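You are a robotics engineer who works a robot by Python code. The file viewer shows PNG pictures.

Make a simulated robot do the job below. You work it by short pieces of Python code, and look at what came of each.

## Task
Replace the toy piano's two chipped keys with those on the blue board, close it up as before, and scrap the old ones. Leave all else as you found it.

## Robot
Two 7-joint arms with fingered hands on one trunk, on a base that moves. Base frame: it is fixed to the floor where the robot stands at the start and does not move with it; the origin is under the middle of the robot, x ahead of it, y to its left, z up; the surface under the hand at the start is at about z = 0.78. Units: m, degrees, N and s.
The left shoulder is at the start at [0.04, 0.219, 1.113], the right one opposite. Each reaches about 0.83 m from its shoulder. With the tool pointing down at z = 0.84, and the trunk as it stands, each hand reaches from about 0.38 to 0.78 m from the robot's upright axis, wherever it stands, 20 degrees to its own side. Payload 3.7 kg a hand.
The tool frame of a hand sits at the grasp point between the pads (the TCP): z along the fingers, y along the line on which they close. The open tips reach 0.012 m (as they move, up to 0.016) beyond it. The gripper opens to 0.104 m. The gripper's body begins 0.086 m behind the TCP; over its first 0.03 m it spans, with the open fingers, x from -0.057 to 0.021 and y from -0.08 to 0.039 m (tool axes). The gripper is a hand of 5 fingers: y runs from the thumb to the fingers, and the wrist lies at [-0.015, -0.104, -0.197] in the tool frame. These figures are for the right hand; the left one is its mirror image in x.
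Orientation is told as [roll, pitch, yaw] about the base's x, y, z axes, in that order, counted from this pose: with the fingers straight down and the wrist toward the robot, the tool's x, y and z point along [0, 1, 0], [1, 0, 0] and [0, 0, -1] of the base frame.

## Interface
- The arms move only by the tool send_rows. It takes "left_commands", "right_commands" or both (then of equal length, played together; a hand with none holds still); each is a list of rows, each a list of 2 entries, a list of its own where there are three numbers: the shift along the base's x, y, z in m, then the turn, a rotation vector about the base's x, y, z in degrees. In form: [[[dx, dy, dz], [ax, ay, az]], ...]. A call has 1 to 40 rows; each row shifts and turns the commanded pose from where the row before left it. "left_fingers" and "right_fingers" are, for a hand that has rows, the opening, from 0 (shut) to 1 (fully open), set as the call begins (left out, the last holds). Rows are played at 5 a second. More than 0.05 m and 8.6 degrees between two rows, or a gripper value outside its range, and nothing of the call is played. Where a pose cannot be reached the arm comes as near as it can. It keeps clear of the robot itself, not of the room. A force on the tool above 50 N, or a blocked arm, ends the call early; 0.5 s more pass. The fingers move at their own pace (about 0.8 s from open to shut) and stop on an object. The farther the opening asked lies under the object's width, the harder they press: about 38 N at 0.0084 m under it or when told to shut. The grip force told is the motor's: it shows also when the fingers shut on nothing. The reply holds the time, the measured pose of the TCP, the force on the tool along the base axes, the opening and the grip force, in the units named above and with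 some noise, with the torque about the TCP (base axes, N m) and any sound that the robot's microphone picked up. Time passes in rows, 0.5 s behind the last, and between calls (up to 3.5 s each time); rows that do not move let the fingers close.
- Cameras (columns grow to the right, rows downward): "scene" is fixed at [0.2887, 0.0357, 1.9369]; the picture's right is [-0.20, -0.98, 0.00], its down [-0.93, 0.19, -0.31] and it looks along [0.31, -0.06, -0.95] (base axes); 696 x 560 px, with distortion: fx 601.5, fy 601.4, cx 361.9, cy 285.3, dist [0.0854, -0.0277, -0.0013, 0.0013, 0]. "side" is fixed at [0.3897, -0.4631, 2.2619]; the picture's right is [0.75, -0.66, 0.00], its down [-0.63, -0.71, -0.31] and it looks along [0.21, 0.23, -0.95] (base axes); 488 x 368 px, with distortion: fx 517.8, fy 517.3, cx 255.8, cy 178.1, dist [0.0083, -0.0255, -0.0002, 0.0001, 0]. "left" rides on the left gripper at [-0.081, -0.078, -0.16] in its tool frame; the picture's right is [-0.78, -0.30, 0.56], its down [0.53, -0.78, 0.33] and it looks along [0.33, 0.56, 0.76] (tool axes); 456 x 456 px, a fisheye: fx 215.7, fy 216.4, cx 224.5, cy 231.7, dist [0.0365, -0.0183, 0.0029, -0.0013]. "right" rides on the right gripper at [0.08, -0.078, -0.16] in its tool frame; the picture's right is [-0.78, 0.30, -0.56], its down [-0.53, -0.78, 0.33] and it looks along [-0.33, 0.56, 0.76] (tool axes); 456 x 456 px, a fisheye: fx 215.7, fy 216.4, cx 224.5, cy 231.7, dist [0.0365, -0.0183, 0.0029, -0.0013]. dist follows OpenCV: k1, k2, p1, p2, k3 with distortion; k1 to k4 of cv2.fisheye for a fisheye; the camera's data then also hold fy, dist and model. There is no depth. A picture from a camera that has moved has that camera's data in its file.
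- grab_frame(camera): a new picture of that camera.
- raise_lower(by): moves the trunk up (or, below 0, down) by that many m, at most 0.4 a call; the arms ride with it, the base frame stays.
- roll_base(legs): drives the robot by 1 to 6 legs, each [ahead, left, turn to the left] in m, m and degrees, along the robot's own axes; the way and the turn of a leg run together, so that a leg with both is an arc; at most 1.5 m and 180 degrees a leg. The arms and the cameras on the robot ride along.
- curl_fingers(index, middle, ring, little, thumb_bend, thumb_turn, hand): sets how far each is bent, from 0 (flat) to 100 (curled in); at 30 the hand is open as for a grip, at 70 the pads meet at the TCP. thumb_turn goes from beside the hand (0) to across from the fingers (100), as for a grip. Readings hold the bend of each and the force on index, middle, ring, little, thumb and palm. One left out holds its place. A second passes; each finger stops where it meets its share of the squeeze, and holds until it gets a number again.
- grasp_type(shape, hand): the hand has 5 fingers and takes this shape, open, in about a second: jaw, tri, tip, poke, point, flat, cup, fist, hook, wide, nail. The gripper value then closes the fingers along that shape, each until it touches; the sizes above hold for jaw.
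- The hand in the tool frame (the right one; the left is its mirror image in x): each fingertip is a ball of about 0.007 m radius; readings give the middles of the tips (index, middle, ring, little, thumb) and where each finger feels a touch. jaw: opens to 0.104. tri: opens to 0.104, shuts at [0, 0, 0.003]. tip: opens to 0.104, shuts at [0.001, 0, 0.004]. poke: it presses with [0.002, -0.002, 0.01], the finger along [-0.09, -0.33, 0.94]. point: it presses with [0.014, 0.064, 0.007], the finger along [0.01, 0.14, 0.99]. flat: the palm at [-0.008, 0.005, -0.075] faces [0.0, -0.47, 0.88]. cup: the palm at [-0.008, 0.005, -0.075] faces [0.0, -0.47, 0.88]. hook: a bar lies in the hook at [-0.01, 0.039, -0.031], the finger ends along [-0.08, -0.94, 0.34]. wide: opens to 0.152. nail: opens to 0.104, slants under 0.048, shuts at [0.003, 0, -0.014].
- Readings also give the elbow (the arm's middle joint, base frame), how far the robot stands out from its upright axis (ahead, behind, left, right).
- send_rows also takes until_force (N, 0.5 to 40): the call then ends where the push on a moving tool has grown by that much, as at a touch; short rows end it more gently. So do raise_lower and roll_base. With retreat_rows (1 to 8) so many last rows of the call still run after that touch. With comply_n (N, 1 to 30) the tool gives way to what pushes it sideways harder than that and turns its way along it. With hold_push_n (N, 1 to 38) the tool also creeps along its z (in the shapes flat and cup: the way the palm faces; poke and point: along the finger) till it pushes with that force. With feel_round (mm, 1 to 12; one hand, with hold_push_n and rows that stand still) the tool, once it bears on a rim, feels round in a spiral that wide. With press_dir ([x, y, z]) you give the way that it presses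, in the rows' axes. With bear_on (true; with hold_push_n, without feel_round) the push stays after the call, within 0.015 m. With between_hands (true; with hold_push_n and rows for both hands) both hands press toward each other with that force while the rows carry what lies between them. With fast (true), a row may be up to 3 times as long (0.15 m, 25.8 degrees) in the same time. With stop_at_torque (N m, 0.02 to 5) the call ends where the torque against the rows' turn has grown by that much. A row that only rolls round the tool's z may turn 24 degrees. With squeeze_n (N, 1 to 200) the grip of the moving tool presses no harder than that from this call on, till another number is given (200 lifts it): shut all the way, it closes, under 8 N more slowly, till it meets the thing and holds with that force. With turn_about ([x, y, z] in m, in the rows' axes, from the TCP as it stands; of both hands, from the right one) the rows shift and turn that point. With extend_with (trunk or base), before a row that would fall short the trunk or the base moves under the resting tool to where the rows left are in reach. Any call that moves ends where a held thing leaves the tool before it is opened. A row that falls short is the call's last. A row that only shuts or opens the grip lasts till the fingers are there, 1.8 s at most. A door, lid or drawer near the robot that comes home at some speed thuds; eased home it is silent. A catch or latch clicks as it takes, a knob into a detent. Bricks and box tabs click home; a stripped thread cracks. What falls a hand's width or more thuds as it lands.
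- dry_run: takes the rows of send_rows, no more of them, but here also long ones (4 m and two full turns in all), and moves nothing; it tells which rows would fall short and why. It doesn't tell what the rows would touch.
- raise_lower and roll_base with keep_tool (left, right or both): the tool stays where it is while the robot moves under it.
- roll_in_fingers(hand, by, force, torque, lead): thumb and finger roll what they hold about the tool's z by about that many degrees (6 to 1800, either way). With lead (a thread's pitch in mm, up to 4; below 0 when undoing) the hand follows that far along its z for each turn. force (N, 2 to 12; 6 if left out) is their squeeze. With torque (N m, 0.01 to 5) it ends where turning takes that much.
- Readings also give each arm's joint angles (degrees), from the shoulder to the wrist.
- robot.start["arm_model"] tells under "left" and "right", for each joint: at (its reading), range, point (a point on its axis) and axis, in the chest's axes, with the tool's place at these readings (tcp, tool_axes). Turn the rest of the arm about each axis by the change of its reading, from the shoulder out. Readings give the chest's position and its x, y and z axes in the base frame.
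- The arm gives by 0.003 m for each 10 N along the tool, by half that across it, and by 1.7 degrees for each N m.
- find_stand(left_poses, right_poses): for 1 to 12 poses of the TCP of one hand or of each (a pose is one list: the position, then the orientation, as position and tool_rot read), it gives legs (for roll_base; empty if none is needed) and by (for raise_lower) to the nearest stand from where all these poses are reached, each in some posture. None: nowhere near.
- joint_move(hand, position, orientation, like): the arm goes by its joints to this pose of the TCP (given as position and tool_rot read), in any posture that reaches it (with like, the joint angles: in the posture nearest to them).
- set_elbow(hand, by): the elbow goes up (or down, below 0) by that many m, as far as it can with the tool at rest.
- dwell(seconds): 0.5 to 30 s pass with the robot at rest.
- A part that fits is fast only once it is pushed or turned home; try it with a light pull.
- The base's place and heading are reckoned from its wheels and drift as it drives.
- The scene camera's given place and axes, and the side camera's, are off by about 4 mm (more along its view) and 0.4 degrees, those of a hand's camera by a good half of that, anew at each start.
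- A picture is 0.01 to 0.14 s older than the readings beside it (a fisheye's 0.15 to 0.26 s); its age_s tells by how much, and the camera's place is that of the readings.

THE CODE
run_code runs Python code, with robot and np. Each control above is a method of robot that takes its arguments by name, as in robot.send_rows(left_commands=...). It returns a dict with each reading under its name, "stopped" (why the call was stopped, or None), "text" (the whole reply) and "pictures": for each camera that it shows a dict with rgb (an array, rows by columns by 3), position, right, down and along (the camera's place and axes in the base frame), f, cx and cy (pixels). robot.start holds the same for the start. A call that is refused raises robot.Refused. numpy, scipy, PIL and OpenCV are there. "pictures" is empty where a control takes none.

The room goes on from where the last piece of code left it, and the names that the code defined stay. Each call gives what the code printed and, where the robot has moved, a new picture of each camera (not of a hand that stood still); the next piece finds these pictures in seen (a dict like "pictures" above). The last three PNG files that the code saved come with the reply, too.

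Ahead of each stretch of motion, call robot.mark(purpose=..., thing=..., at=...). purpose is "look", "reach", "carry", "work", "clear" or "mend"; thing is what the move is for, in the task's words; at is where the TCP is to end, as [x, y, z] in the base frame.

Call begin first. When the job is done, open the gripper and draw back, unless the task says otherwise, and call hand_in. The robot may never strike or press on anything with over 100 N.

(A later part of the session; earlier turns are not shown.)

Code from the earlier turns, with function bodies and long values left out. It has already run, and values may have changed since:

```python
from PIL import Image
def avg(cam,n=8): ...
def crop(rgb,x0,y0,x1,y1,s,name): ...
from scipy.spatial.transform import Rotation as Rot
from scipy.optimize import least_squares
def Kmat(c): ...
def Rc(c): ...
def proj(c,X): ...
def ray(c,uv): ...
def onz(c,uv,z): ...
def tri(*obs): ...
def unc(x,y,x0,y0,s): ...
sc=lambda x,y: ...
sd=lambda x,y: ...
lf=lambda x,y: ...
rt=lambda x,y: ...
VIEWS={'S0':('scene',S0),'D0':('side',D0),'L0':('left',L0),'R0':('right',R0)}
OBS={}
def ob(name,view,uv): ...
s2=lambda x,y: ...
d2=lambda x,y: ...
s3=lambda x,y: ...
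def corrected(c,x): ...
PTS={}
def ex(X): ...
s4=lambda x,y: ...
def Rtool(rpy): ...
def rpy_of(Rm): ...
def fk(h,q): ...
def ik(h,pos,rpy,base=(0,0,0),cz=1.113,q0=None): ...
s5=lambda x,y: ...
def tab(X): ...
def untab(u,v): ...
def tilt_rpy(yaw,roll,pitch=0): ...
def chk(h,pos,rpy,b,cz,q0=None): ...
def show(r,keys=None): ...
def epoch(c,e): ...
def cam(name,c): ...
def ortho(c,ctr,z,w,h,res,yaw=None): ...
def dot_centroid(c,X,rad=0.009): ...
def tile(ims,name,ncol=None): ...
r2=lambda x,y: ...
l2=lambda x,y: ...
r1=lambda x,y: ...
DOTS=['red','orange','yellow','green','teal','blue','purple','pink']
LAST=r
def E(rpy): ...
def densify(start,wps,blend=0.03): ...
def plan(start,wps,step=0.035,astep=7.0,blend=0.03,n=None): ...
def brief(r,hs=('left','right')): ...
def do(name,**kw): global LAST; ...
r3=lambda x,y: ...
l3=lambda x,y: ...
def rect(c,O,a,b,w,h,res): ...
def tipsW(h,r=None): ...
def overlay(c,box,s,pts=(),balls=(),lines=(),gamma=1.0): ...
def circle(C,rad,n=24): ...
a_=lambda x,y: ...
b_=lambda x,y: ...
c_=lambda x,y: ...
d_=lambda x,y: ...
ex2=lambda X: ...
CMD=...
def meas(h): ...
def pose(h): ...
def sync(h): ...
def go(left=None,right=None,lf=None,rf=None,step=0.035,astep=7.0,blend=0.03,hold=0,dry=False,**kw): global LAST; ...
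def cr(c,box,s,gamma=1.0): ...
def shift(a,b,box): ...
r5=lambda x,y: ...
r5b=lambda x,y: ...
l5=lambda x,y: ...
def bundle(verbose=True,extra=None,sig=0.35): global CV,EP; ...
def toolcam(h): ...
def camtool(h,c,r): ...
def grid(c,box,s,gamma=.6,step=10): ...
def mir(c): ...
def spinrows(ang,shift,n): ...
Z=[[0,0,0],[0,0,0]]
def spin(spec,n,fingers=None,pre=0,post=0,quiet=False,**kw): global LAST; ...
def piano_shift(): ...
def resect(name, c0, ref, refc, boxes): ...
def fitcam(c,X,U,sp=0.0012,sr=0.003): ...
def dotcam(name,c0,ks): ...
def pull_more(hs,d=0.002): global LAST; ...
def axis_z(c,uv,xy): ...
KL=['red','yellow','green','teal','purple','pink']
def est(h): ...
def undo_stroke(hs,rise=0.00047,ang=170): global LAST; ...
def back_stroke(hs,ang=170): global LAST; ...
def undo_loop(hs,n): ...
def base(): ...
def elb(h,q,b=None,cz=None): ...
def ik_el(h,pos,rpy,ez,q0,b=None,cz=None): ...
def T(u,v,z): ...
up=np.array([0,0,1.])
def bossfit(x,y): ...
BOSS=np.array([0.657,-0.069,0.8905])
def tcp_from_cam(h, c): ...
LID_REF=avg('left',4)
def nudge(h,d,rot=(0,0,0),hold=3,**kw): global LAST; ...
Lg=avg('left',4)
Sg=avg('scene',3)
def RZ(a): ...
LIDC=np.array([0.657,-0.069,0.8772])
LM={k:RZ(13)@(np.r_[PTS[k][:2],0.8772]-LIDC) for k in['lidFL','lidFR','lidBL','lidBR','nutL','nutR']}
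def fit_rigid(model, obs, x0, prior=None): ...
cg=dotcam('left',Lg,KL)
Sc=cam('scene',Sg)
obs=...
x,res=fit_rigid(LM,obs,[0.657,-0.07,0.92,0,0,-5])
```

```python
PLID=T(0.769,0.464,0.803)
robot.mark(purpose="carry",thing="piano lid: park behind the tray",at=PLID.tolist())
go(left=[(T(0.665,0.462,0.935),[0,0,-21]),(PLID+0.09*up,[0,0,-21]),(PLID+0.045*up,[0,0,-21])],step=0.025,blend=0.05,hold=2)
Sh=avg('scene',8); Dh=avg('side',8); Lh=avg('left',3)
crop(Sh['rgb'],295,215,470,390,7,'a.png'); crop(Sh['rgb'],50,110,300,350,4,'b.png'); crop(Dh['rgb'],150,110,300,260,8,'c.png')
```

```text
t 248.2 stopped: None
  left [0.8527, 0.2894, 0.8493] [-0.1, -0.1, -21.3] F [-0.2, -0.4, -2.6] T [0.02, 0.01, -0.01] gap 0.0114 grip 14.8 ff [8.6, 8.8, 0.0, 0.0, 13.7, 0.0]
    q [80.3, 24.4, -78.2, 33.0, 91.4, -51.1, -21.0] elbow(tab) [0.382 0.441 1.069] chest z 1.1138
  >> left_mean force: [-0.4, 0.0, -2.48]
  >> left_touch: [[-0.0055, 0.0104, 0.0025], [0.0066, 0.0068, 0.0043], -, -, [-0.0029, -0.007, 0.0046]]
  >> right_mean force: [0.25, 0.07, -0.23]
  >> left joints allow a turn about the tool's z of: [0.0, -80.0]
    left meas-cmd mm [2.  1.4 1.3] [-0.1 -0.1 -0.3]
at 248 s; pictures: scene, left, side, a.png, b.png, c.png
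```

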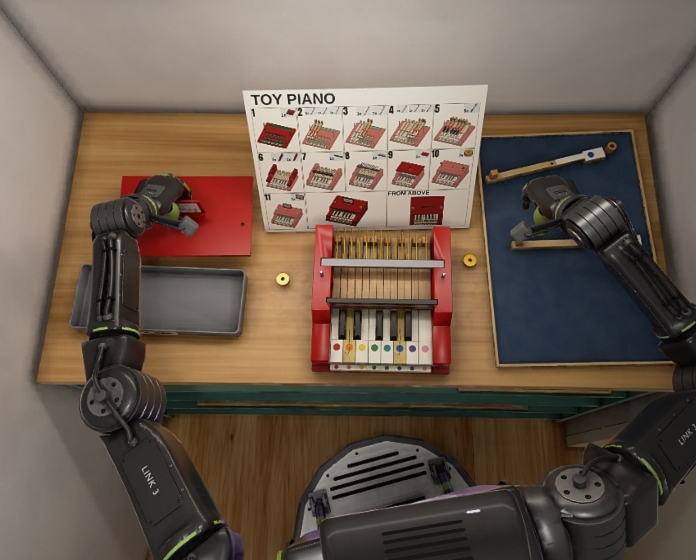

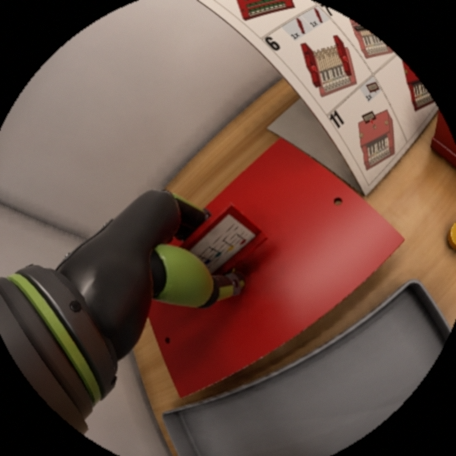

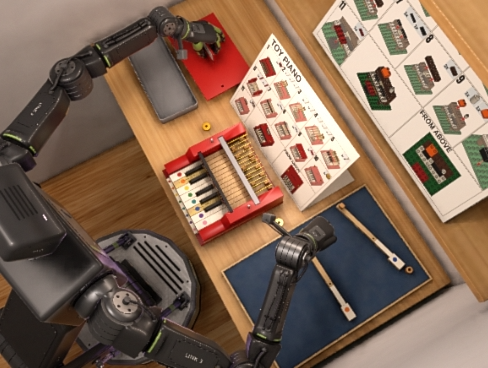

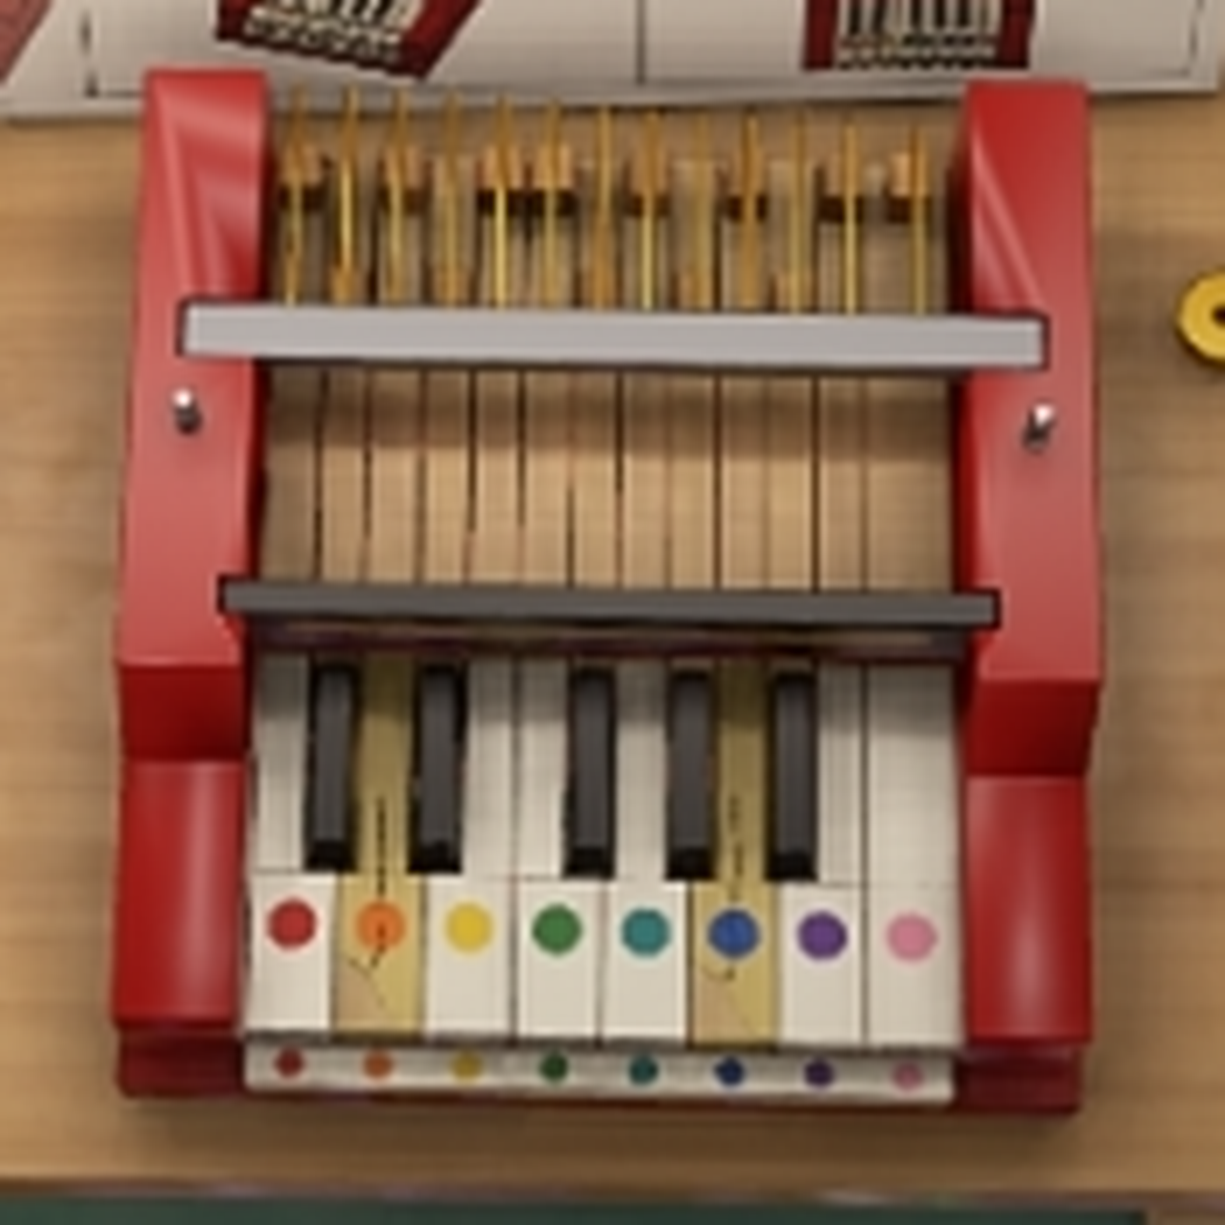

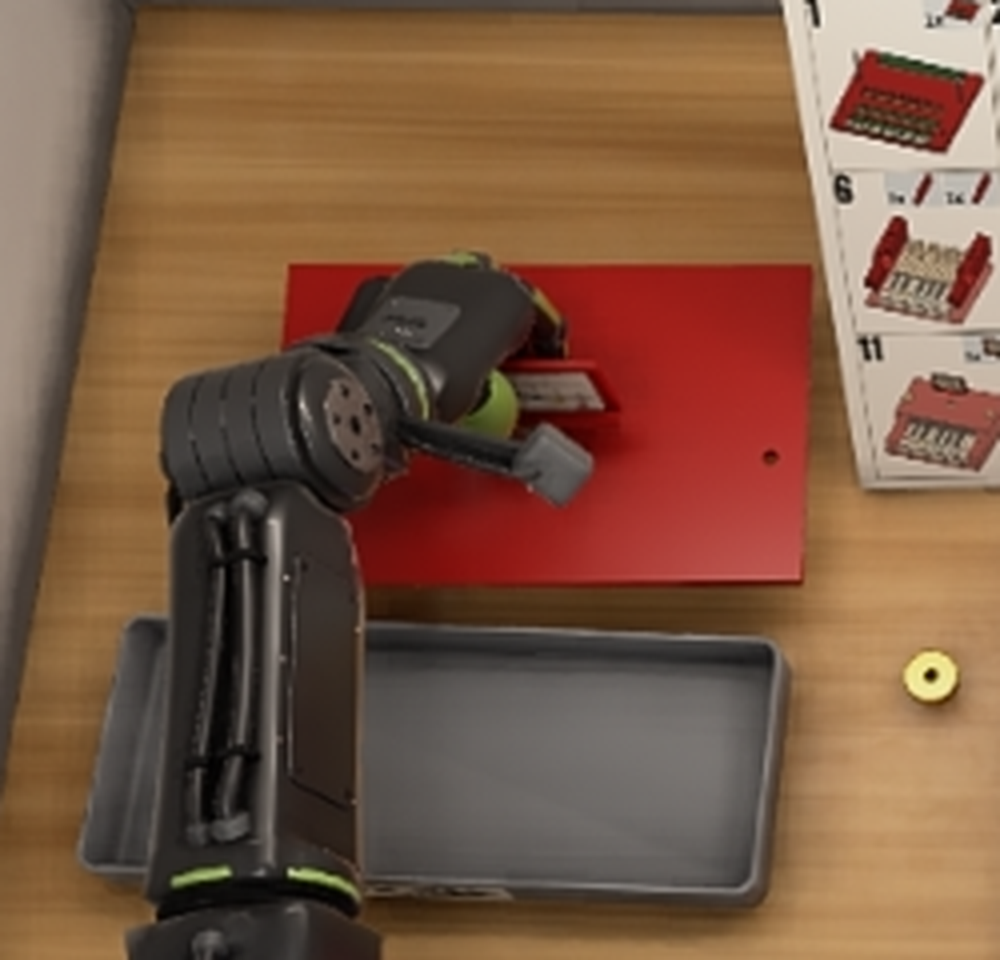

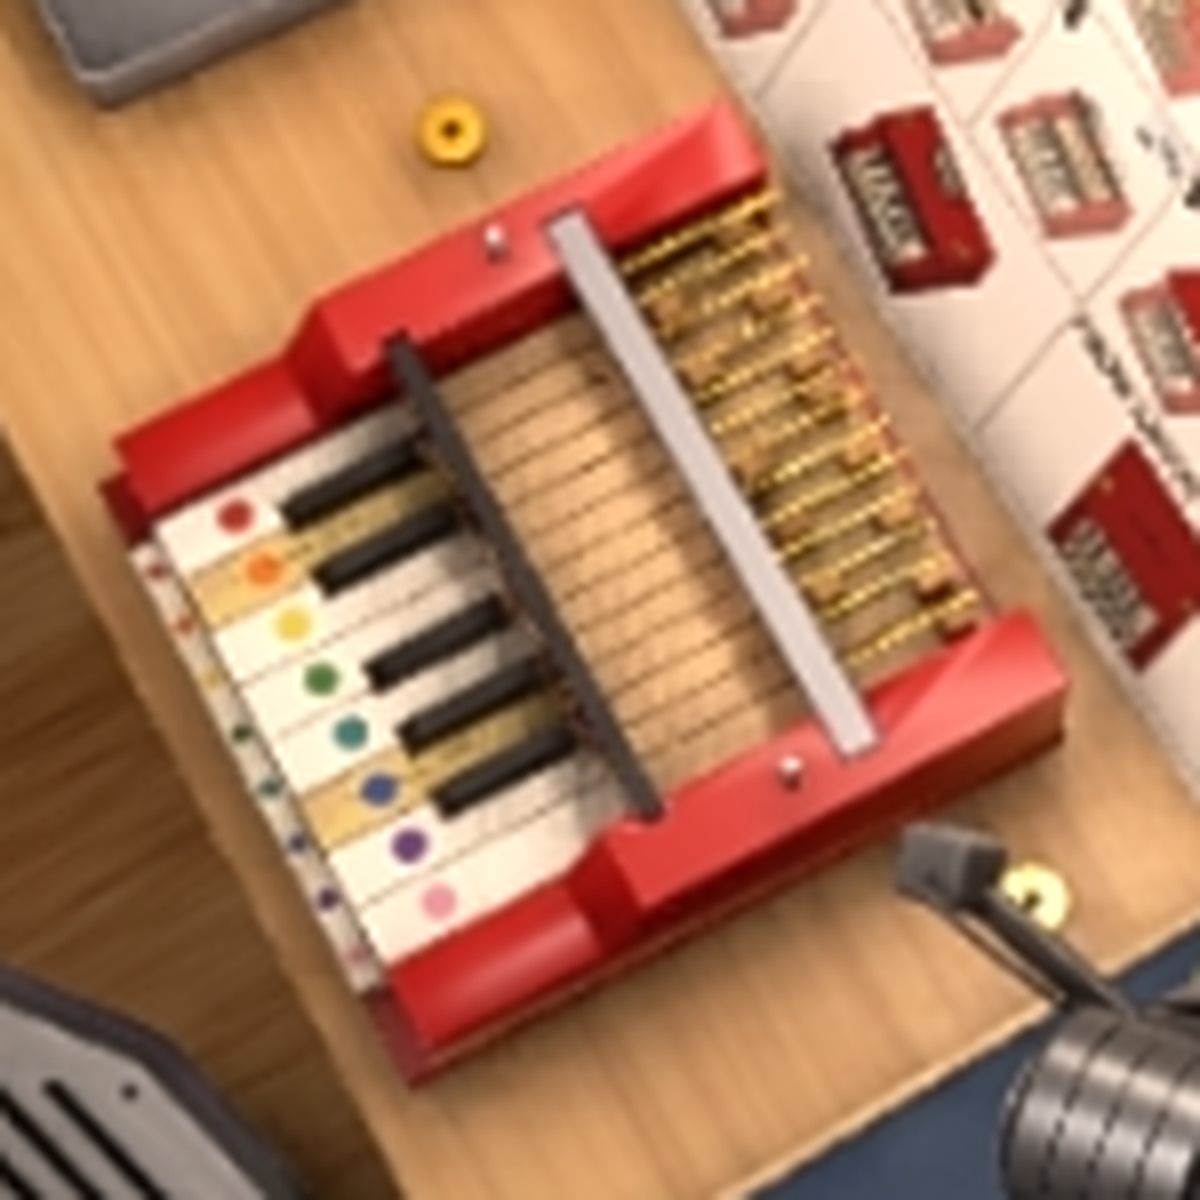

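```python
VIEWS['S1']=('scene',Sh); VIEWS['D1']=('side',Dh)
go(left=[(PLID+0.012*up,[0,0,-21])],step=0.015)
go(left=[(PLID-0.008*up,[0,0,-21])],step=0.005,until_force=4,hold=2)
```

```text
t 249.9 stopped: None
  left [0.8512, 0.2866, 0.8147] [-0.1, -0.2, -21.3] F [-0.2, -0.2, -2.8] T [-0.03, -0.01, 0.02] gap 0.0114 grip 15.4 ff [8.6, 8.7, 0.0, 0.0, 13.8, 0.1]
    q [77.1, 22.6, -76.8, 29.7, 91.5, -48.5, -24.0] elbow(tab) [0.382 0.431 1.053] chest z 1.1138
  >> left_touch: [[-0.0045, 0.0107, 0.0022], [0.0073, 0.0057, 0.004], -, -, [-0.0029, -0.0067, 0.0036]]
  >> left joints allow a turn about the tool's z of: [0.0, -70.0]
    left meas-cmd mm [ 0.5 -1.4 -0.3] [-0.1 -0.2 -0.3]
t 251.4 stopped: stopped in row 5 (left hand): the force on the tool changed by as much as was asked; the commanded pose now lies on the row's line, as far along as the tool got
  left [0.8531, 0.2867, 0.8052] [-0.1, -0.1, -21.3] F [0.5, -0.4, -0.8] T [0.0, 0.04, -0.03] gap 0.0113 grip 16.2 ff [8.9, 8.9, 0.1, 0.0, 13.9, 0.0]
    q [76.1, 21.1, -75.6, 26.6, 91.8, -47.9, -26.4] elbow(tab) [0.387 0.422 1.047] chest z 1.1138
  >> left_touch: [[-0.0047, 0.0107, 0.0022], [0.0071, 0.0059, 0.0045], -, -, [-0.0025, -0.0052, 0.0046]]
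  >> left joints allow a turn about the tool's z of: [0.0, -70.0]
  >> stopped in row 5 (left hand): the force on the tool changed by as much as was asked; the commanded pose now lies on the row's line, as far along as the tool got
    left meas-cmd mm [ 2.4 -1.3 -0.1] [-0.1 -0.1 -0.3]
at 251 s; pictures: scene, left, side
```

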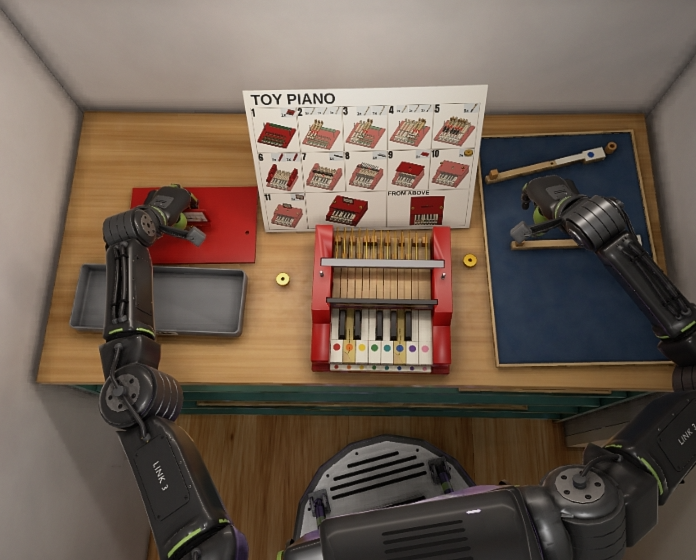

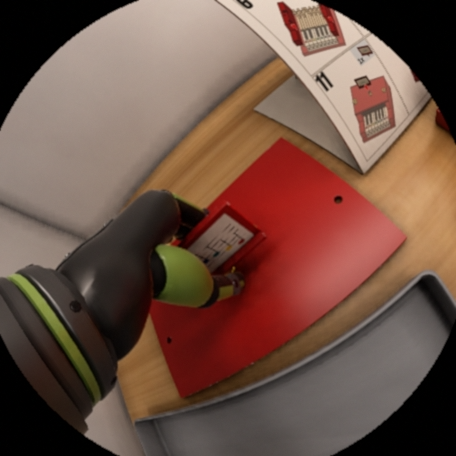

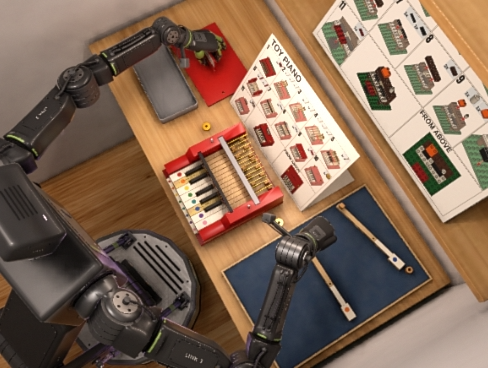

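```python
nudge('left',[0,0,-0.002],hold=2)
PLID_AT=pose('left'); PLID_M=meas('left')
robot.mark(purpose="clear",thing="piano lid",at=(PLID+0.11*up).tolist())
do('curl_fingers',hand='left',index=50,middle=50,thumb_bend=50); print(LAST['left_fingertips'],LAST['left_bend'])
```

```text
252.1 None [0.8531, 0.2867, 0.805] [-0.1, -0.2, -21.3] F [0.53, -0.05, 1.65] T [0.01, 0.04, 0.01] [8.9, 9.9, 0.1, 0.0, 14.4, 0.0]
t 253.4 stopped: None
  left [0.8522, 0.2885, 0.8026] [-0.1, -0.2, -21.3] F [0.9, 0.1, 0.3] T [0.03, -0.01, 0.0] gap 0.0522 grip 0.0 ff [0.0, 0.0, 0.0, 0.1, 0.0, 0.0]
    q [75.9, 21.1, -75.5, 26.4, 91.9, -47.7, -26.7] elbow(tab) [0.387 0.423 1.048] chest z 1.1138
  >> left_mean force: [-0.04, 0.0, 0.47]
  >> right_mean force: [0.21, 0.02, 0.08]
[[-0.0061, 0.0321, 0.0029], [0.0113, 0.0316, 0.0032], [0.0267, 0.0601, 0.0007], [0.0429, 0.057, -0.0192], [0.0038, -0.0349, 0.0032]] [51.0, 52.0, 30.0, 30.0, 48.0, 100.0]
at 253 s; pictures: scene, left, side
```

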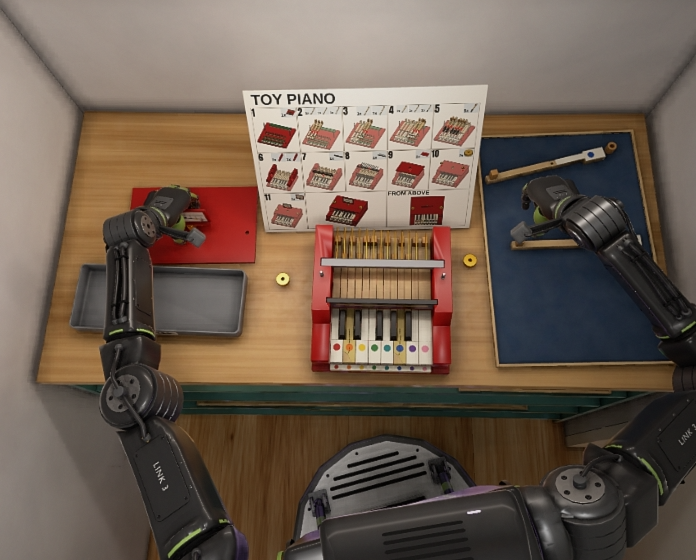

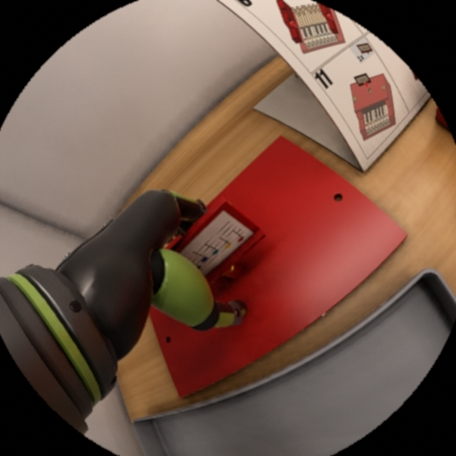

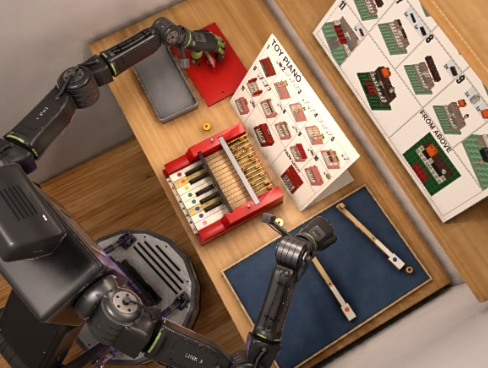

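```python
LID_PARK=avg('left',4)
S1c=cam('scene',Sh); D1c=cam('side',Dh)
sa=lambda x,y:unc(x,y,295,215,7); da=lambda x,y:unc(x,y,150,110,8)
PO=np.array([0.6419,-0.0655,0])   # midpoint of the studs
def pf(X): return RZ(13)@(np.array(X)-PO)
def fp(a,b,z): return RZ(-13)@np.array([a,b,z])+PO
for n,a,b in [('tineBL',(187,303),(575,212)),('tineFL',(185,350),(548,222)),('tineBR',(1042,320),(875,740)),('tineFR',(1040,367),(845,753)),('railBL',(224,582),(403,338)),('railFL',(223,607),(385,345)),('railBR',(994,598),(665,808)),('railFR',(992,622),(645,818)),('studL',(183,402),(493,235)),('studR',(1043,416),(792,768)),('cheekBR',(1088,85),(1068,683)),('cheekFL',(119,663),(320,300)),('cheekFR',(1100,680),(640,905))]:
    X,res=tri((S1c,sa(*a)),(D1c,da(*b))); print(n,pf(X),res,pf(onz(S1c,sa(*a),0.870)))
for k in DOTS:
    if k in PTS: print(k,pf(PTS[k]))
for n,a in [('hamO',(402,165)),('hamB',(745,172)),('blackham',(347,280)),('tine tip L',(297,88)),('tine tip R',(919,130))]: print(n,pf(onz(S1c,sa(*a),0.845)),pf(onz(S1c,sa(*a),0.857)))
im,bk=ortho(S1c,fp(-0.03,0,0),0.87,0.28,0.3,0.00025); Image.fromarray(im).save('a.png')
```

```text
tineBL [0.0325 0.114  0.8696] [array([0.2, 0.2]), array([ 0.2, -0.4])] [0.0328 0.1142 0.87  ]
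tineFL [0.0207 0.1146 0.8672] [array([-0.1, -0.2]), array([-0.1,  0.3])] [0.0194 0.1141 0.87  ]
tineBR [ 0.0322 -0.1134  0.8724] [array([0. , 0.1]), array([ 0.1, -0.1])] [ 0.0333 -0.1136  0.87  ]
tineFR [ 0.0201 -0.1127  0.8703] [array([-0.1, -0.2]), array([-0.1,  0.2])] [ 0.02   -0.1129  0.87  ]
railBL [-0.0441  0.1009  0.8664] [array([0.1, 0.2]), array([ 0.1, -0.3])] [-0.0449  0.1008  0.87  ]
railFL [-0.0514  0.1007  0.8679] [array([0.1, 0.1]), array([ 0.1, -0.2])] [-0.0517  0.1007  0.87  ]
railBR [-0.0438 -0.1001  0.8691] [array([-0.1, -0.1]), array([-0.1,  0.2])] [-0.0443 -0.1001  0.87  ]
railFR [-0.0508 -0.0996  0.8697] [array([0., 0.]), array([ 0. , -0.1])] [-0.0508 -0.0995  0.87  ]
studL [-0.0007  0.1126  0.8857] [array([-0., -0.]), array([-0.,  0.])] [0.0047 0.1139 0.87  ]
studR [ 0.0007 -0.1117  0.8854] [array([0. , 0.1]), array([ 0.1, -0.1])] [ 0.0062 -0.1135  0.87  ]
cheekBR [ 0.1014 -0.1269  0.8698] [array([0., 0.]), array([ 0., -0.])] [ 0.1014 -0.1269  0.87  ]
cheekFL [-0.0654  0.128   0.8635] [array([-0.1, -0.2]), array([-0.2,  0.3])] [-0.0676  0.1271  0.87  ]
cheekFR [-0.0667 -0.1268  0.873 ] [array([0. , 0.1]), array([ 0. , -0.1])] [-0.0658 -0.1272  0.87  ]
red [-0.1261  0.0819  0.8288]
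yellow [-0.126   0.0349  0.8286]
green [-0.126   0.0115  0.8287]
teal [-0.126  -0.0119  0.8286]
blue [-0.1259 -0.0353  0.8288]
purple [-0.1258 -0.0588  0.8287]
pink [-0.1259 -0.0824  0.8289]
hamO [0.0843 0.059  0.845 ] [0.0793 0.0586 0.857 ]
hamB [ 0.0844 -0.0357  0.845 ] [ 0.0794 -0.0351  0.857 ]
blackham [0.0499 0.073  0.845 ] [0.0453 0.0724 0.857 ]
tine tip L [0.1067 0.089  0.845 ] [0.1014 0.0882 0.857 ]
tine tip R [ 0.0979 -0.0836  0.845 ] [ 0.0928 -0.0825  0.857 ]
at 253 s; pictures: a.png
```

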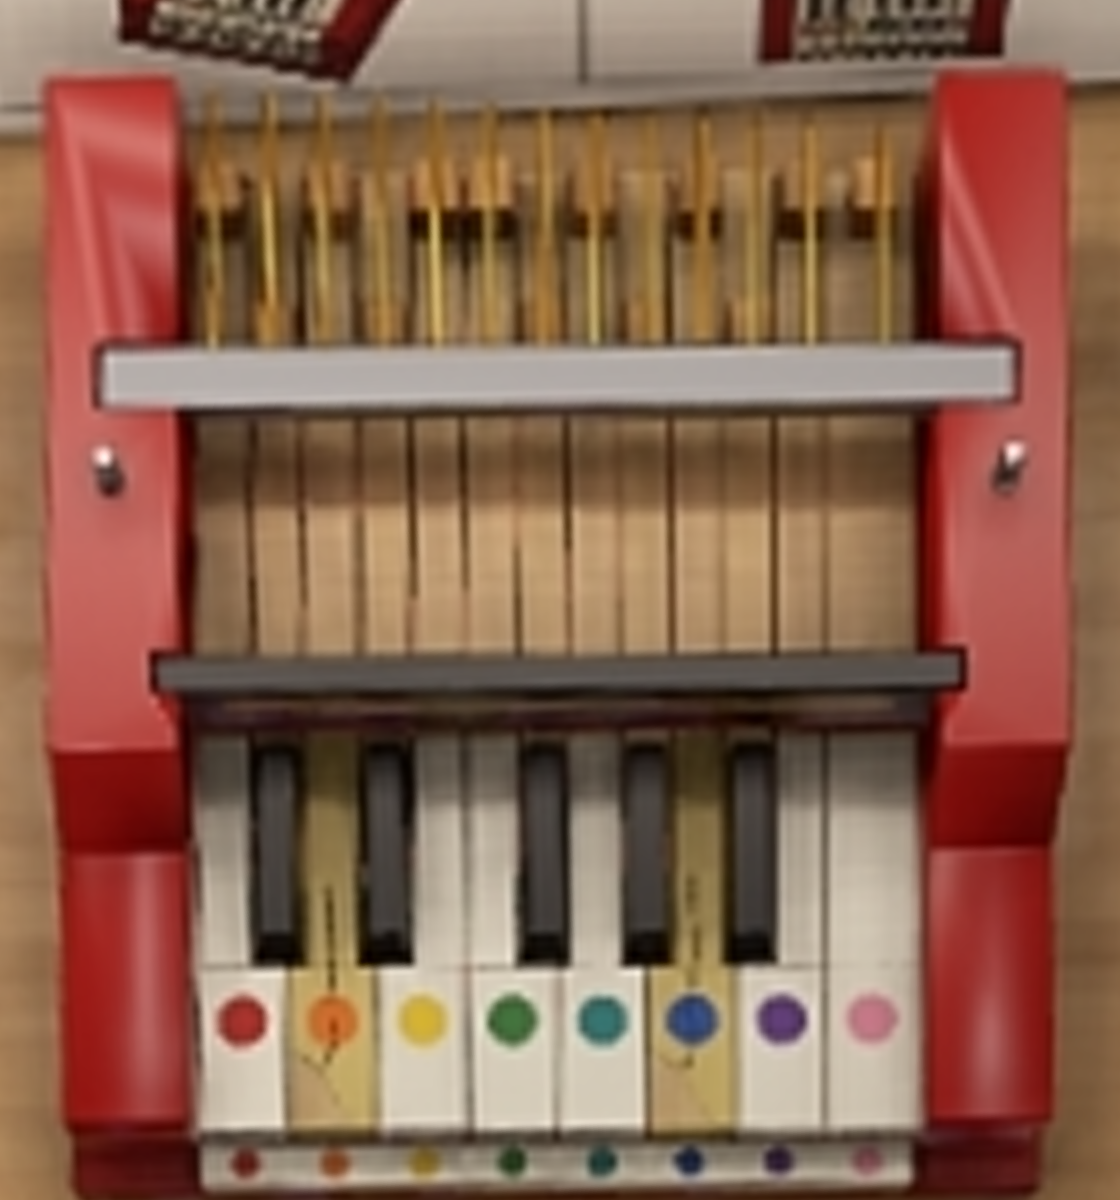

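```python
CMD['left'][0]=(CMD['left'][0]+est('left'))/2
TINE=fp(0.0265,0.0,0.8695); RAIL=fp(-0.0478,0.0,0.869)
robot.mark(purpose="reach",thing="tine bar inside the piano",at=(TINE+0.005*up).tolist())
go(left=[(PLID+0.125*up,[0,0,-19]),(T(0.63,0.37,0.94),[0,0,-13])],right=[(T(0.71,-0.10,0.925),[0,0,-8]),(TINE+0.045*up,[0,0,-13])],blend=0.02,step=0.03,rf=0.33)
VIEWS['R13']=('right',avg('right',6)); VIEWS['L13']=('left',avg('left',4))
crop(VIEWS['R13'][1]['rgb'],60,130,340,410,5,'a.png'); crop(VIEWS['L13'][1]['rgb'],250,60,456,330,5,'b.png')
```

```text
t 256.9 stopped: None
  left [0.6958, 0.226, 0.9385] [-0.1, -0.4, -13.1] F [0.6, 0.0, -0.2] T [0.01, 0.0, 0.02] gap 0.0525 grip 0.0 ff [0.0, 0.1, 0.0, 0.1, 0.1, 0.1]
    q [89.4, 51.0, -84.5, 101.0, 68.5, -64.3, 38.2] elbow(tab) [0.271 0.537 1.111] chest z 1.1125
  right [0.6682, -0.0711, 0.915] [-0.1, -0.2, -12.7] F [1.5, 0.2, -0.3] T [-0.01, 0.01, 0.01] gap 0.036 grip 0.2 ff [0.1, 0.0, 0.0, 0.0, 0.0, 0.1]
    q [60.9, 21.8, -53.7, 107.4, 28.1, -111.1, 68.8] elbow(tab) [ 0.525 -0.196  0.978] chest z 1.1125
  >> left joints allow a turn about the tool's z of: [120.0, -160.0]
  >> right joints allow a turn about the tool's z of: [110.0, -220.0]
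    left meas-cmd mm [ 1.  -0.1 -1.5] [-0.1 -0.4 -0.1]
    right meas-cmd mm [0.5 0.4 0.5] [-0.1 -0.2  0.3]
at 257 s; pictures: scene, right, left, side, a.png, b.png
```

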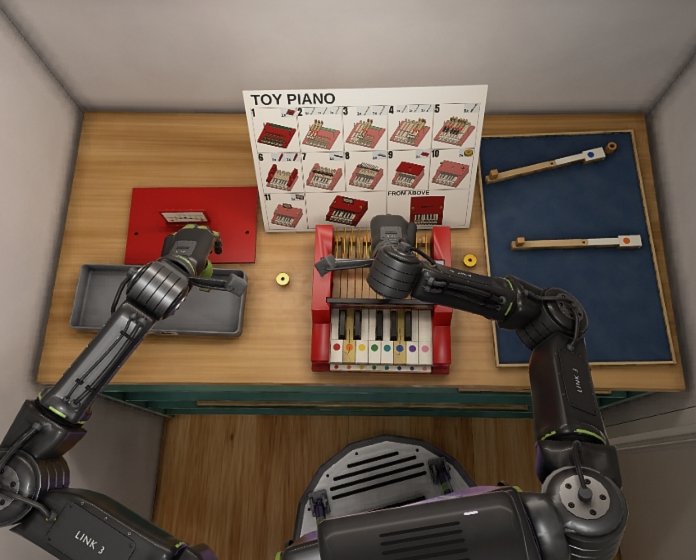

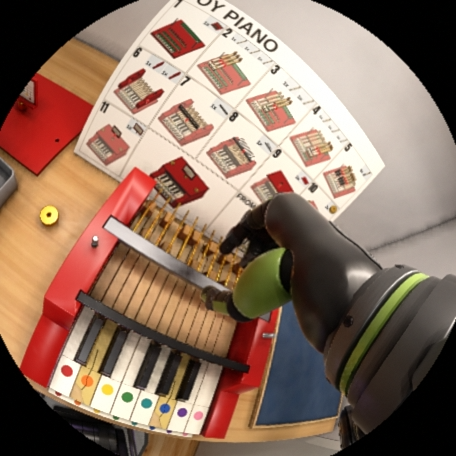

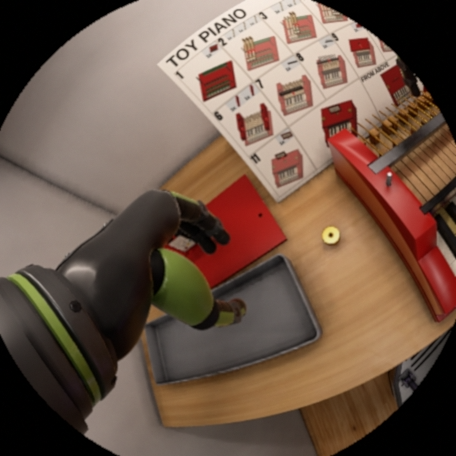

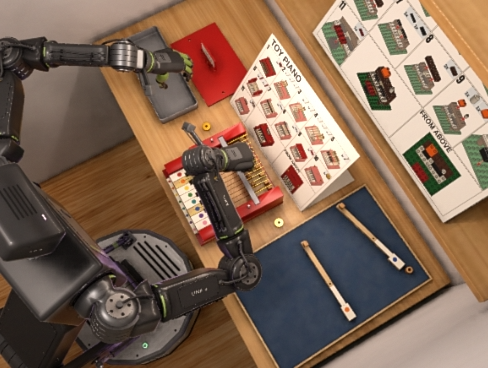

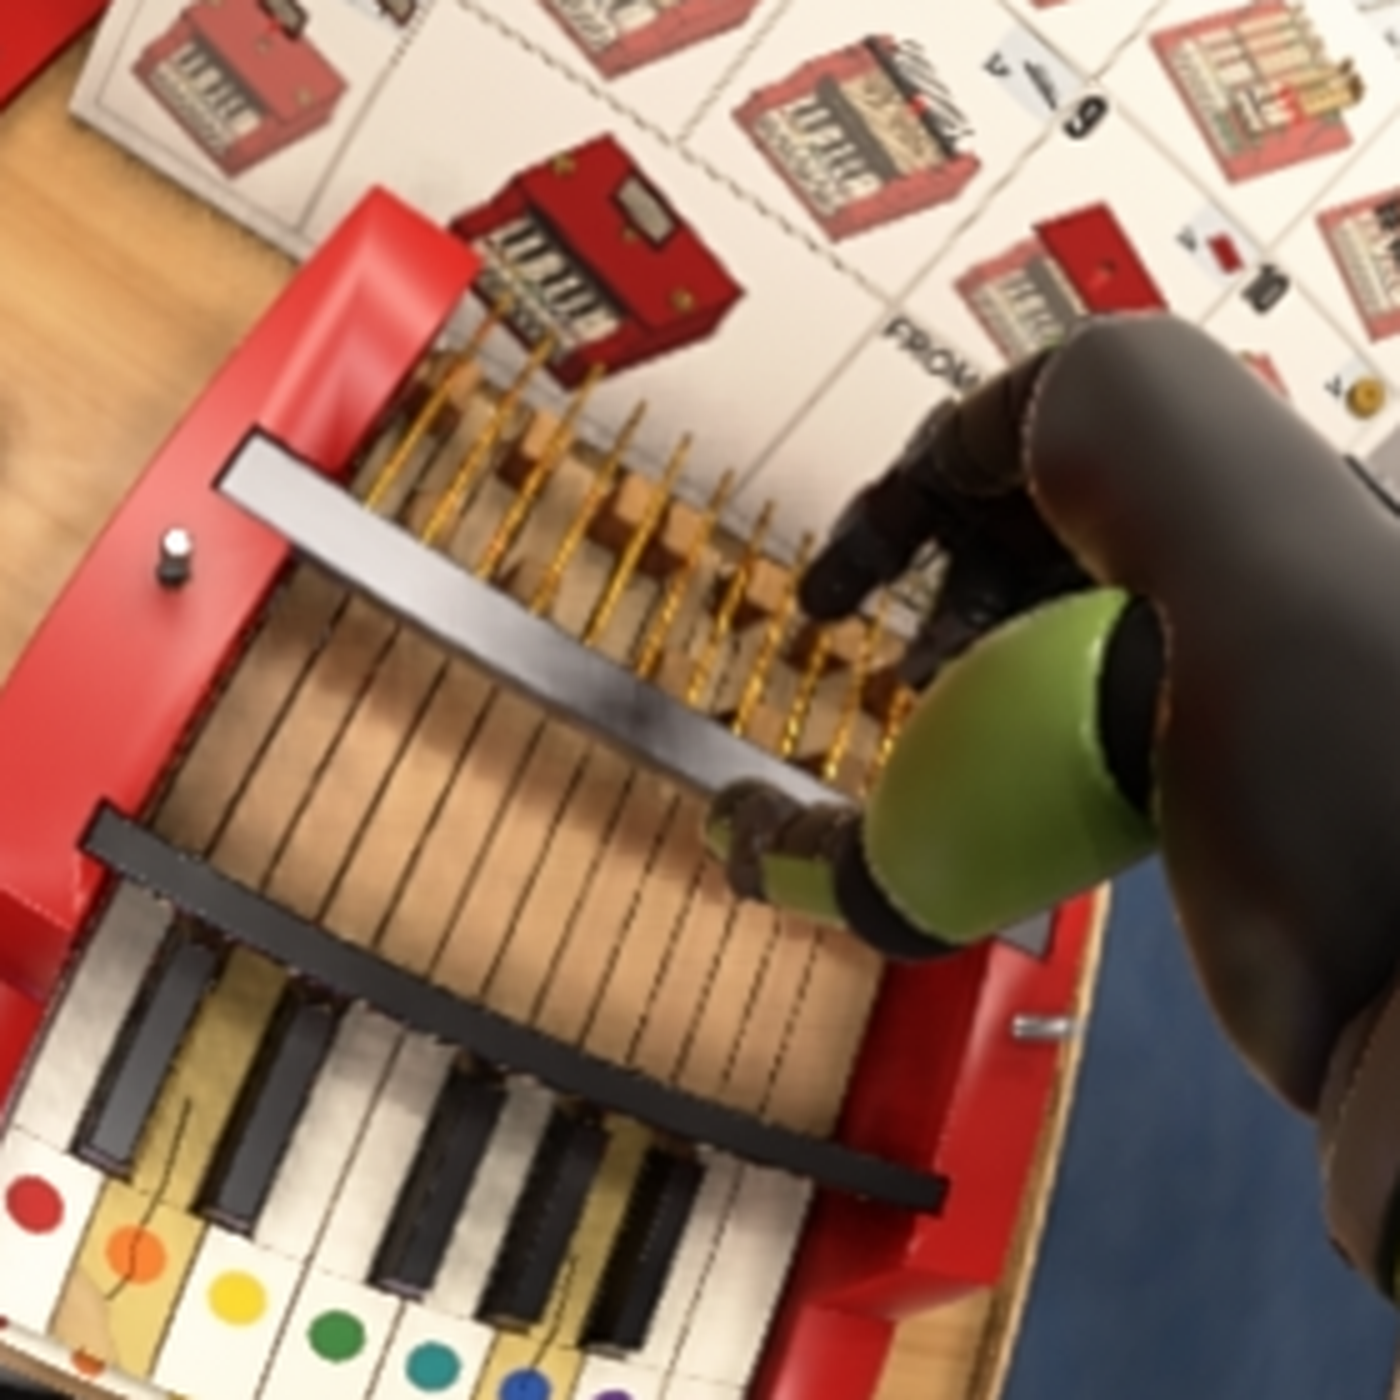

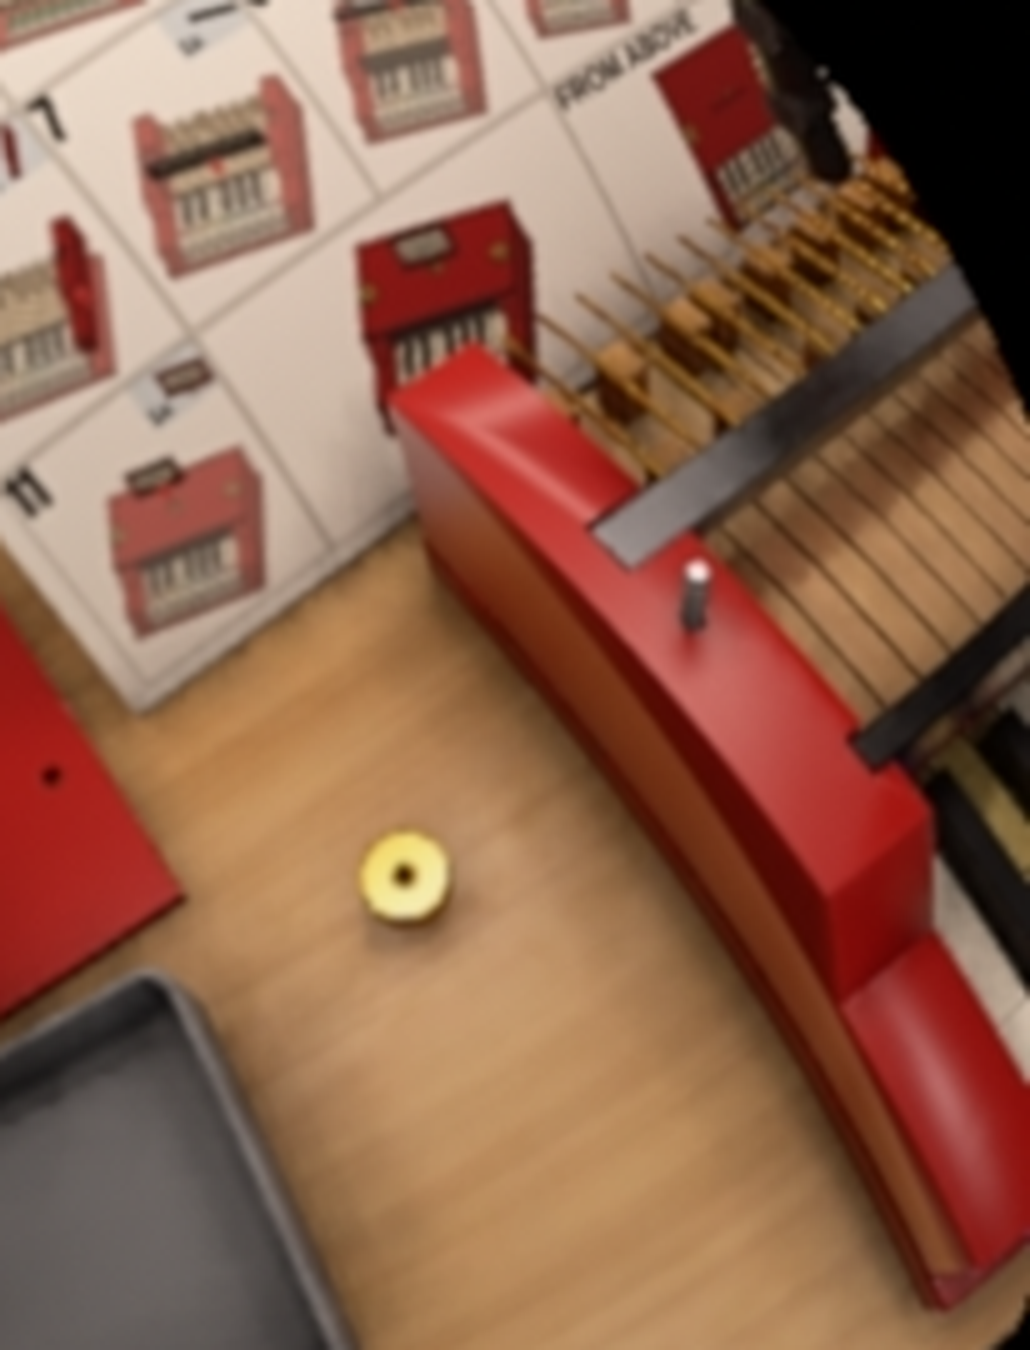

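```python
ra=lambda x,y:unc(x,y,60,130,5); la=lambda x,y:unc(x,y,250,60,5)
c=cam(*VIEWS['R13'])
for k in ['red','yellow','green','teal','purple','pink']: ob(k,'R13',dot_centroid(c,PTS[k]))
for i,(a,b) in enumerate(zip([(506,298),(553,332),(600,365),(643,400),(688,433),(731,468),(772,500)],[(503,340),(540,316),(578,295),(612,272),(647,254),(682,236),(711,218)])):
    if i in(0,2,4,6): ob('tine%d'%i,'R13',ra(*a)); ob('tine%d'%i,'L13',la(*b))
for k,a,b,s_,d_ in [('studL',(177,542),(698,571),(183,402),(493,235)),('tineBL',(257,433),(594,530),(187,303),(575,212)),('tineFL',(219,485),(632,566),(185,350),(548,222)),('railBL',(105,808),(853,742),(224,582),(403,338)),('railFL',(83,845),(874,768),(223,607),(385,345)),('cheekBL',(377,185),(389,397),(147,69),(724,98))]:
    ob(k,'R13',ra(*a)); ob(k,'L13',la(*b)); ob(k,'S1',sa(*s_)); ob(k,'D1',da(*d_))
for k,a,s_,d_ in [('studR',(1073,1027),(1043,416),(792,768)),('railBR',(946,1182),(994,598),(665,808)),('railFR',(937,1212),(992,622),(645,818)),('tineFR',(1044,955),(1040,367),(845,753))]:
    ob(k,'R13',ra(*a)); ob(k,'S1',sa(*s_)); ob(k,'D1',da(*d_))
ob('cardBL','R13',ra(68,108)); ob('cardBL','L13',la(141,713)); ob('cardBL','L13',la(141,713))
ob('pnutL','L13',la(404,875)); ob('pnutL','R13',(48.7,214.7)); ob('pnutL','S1',unc(931,675,50,110,4)); ob('pnutL','D1',da(451,130))
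ob('studL','L10',(282.2,164.6)); ob('studR','R10',(167.4,279.3))
ex3=lambda X: ex2(X)+[(X['studL'][2]-X['studR'][2])/.0003,(X['railFL'][2]-X['railFR'][2])/.0003,(X['tineFL'][2]-X['tineFR'][2])/.0003]+list((X['studL'][:2]-X['nutL'][:2])/.0003)+list((X['studR'][:2]-X['nutR'][:2])/.0003)
bundle(False,ex3)
PO=np.r_[(PTS['studL'][:2]+PTS['studR'][:2])/2,0]; print(PO,np.degrees(np.arctan2(*(PTS['studL']-PTS['studR'])[:2])))
for k in ['studL','studR','tine0','tine2','tine4','tine6','tineBL','tineFL','tineFR','railBL','railFL','railBR','railFR','cheekBL','pnutL','red','pink','lidFL']: print(k,pf(PTS[k]),max((round(float(np.linalg.norm(proj(CV[v],PTS[k])[0]-uv)),1),v) for v,uv in OBS[k].items()))
tile([ortho(CV['R13'],fp(0.03,0.0,0),0.8695,0.27,0.2,0.0002)[0]],'a.png')
```

```text
scene [ 1.1 -0.7 12.9] [ 0.15  0.5  -0.23]
side [-0.9  0.6  0.6] [ 0.13 -0.    0.2 ]
left [0.5 1.7 0.7] [ 0.23 -0.22  0.19]
right [ 0.7  1.  -4.8] [ 0.09 -0.19  0.05]
epoch [-0.0018 -0.0009 -0.0012] tips [[[-1.1, -0.1], [-0.5, -1.0]], [[1.1, 0.6], [0.2, 0.8]]]
[ 0.6421 -0.0654  0.    ] 12.90700685232572
studL [-0.0002  0.1117  0.8879] (0.7, 'S1')
studR [ 0.0002 -0.1117  0.8878] (0.3, 'R13')
tine0 [0.1011 0.0869 0.8628] (0.3, 'R13')
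tine2 [0.0994 0.0588 0.864 ] (0.1, 'R13')
tine4 [0.0967 0.0317 0.8655] (0.1, 'R13')
tine6 [0.0941 0.0048 0.8662] (0.1, 'R13')
tineBL [0.0335 0.114  0.8685] (0.6, 'D1')
tineFL [0.0196 0.114  0.8695] (0.6, 'D1')
tineFR [ 0.0206 -0.1131  0.8695] (0.3, 'S1')
railBL [-0.0444  0.1003  0.8683] (0.3, 'S1')
railFL [-0.0521  0.1006  0.8699] (0.3, 'D1')
railBR [-0.0438 -0.1004  0.8699] (0.3, 'S1')
railFR [-0.0513 -0.1001  0.87  ] (0.2, 'S1')
cheekBL [0.1008 0.1277 0.8702] (0.3, 'S1')
pnutL [0.0161 0.1963 0.7944] (0.2, 'L13')
red [-0.1264  0.0817  0.8291] (0.3, 'R5')
pink [-0.1261 -0.0825  0.829 ] (0.2, 'R4')
lidFL [-0.0642  0.1282  0.8771] (0.8, 'R0')
at 257 s; pictures: a.png
```

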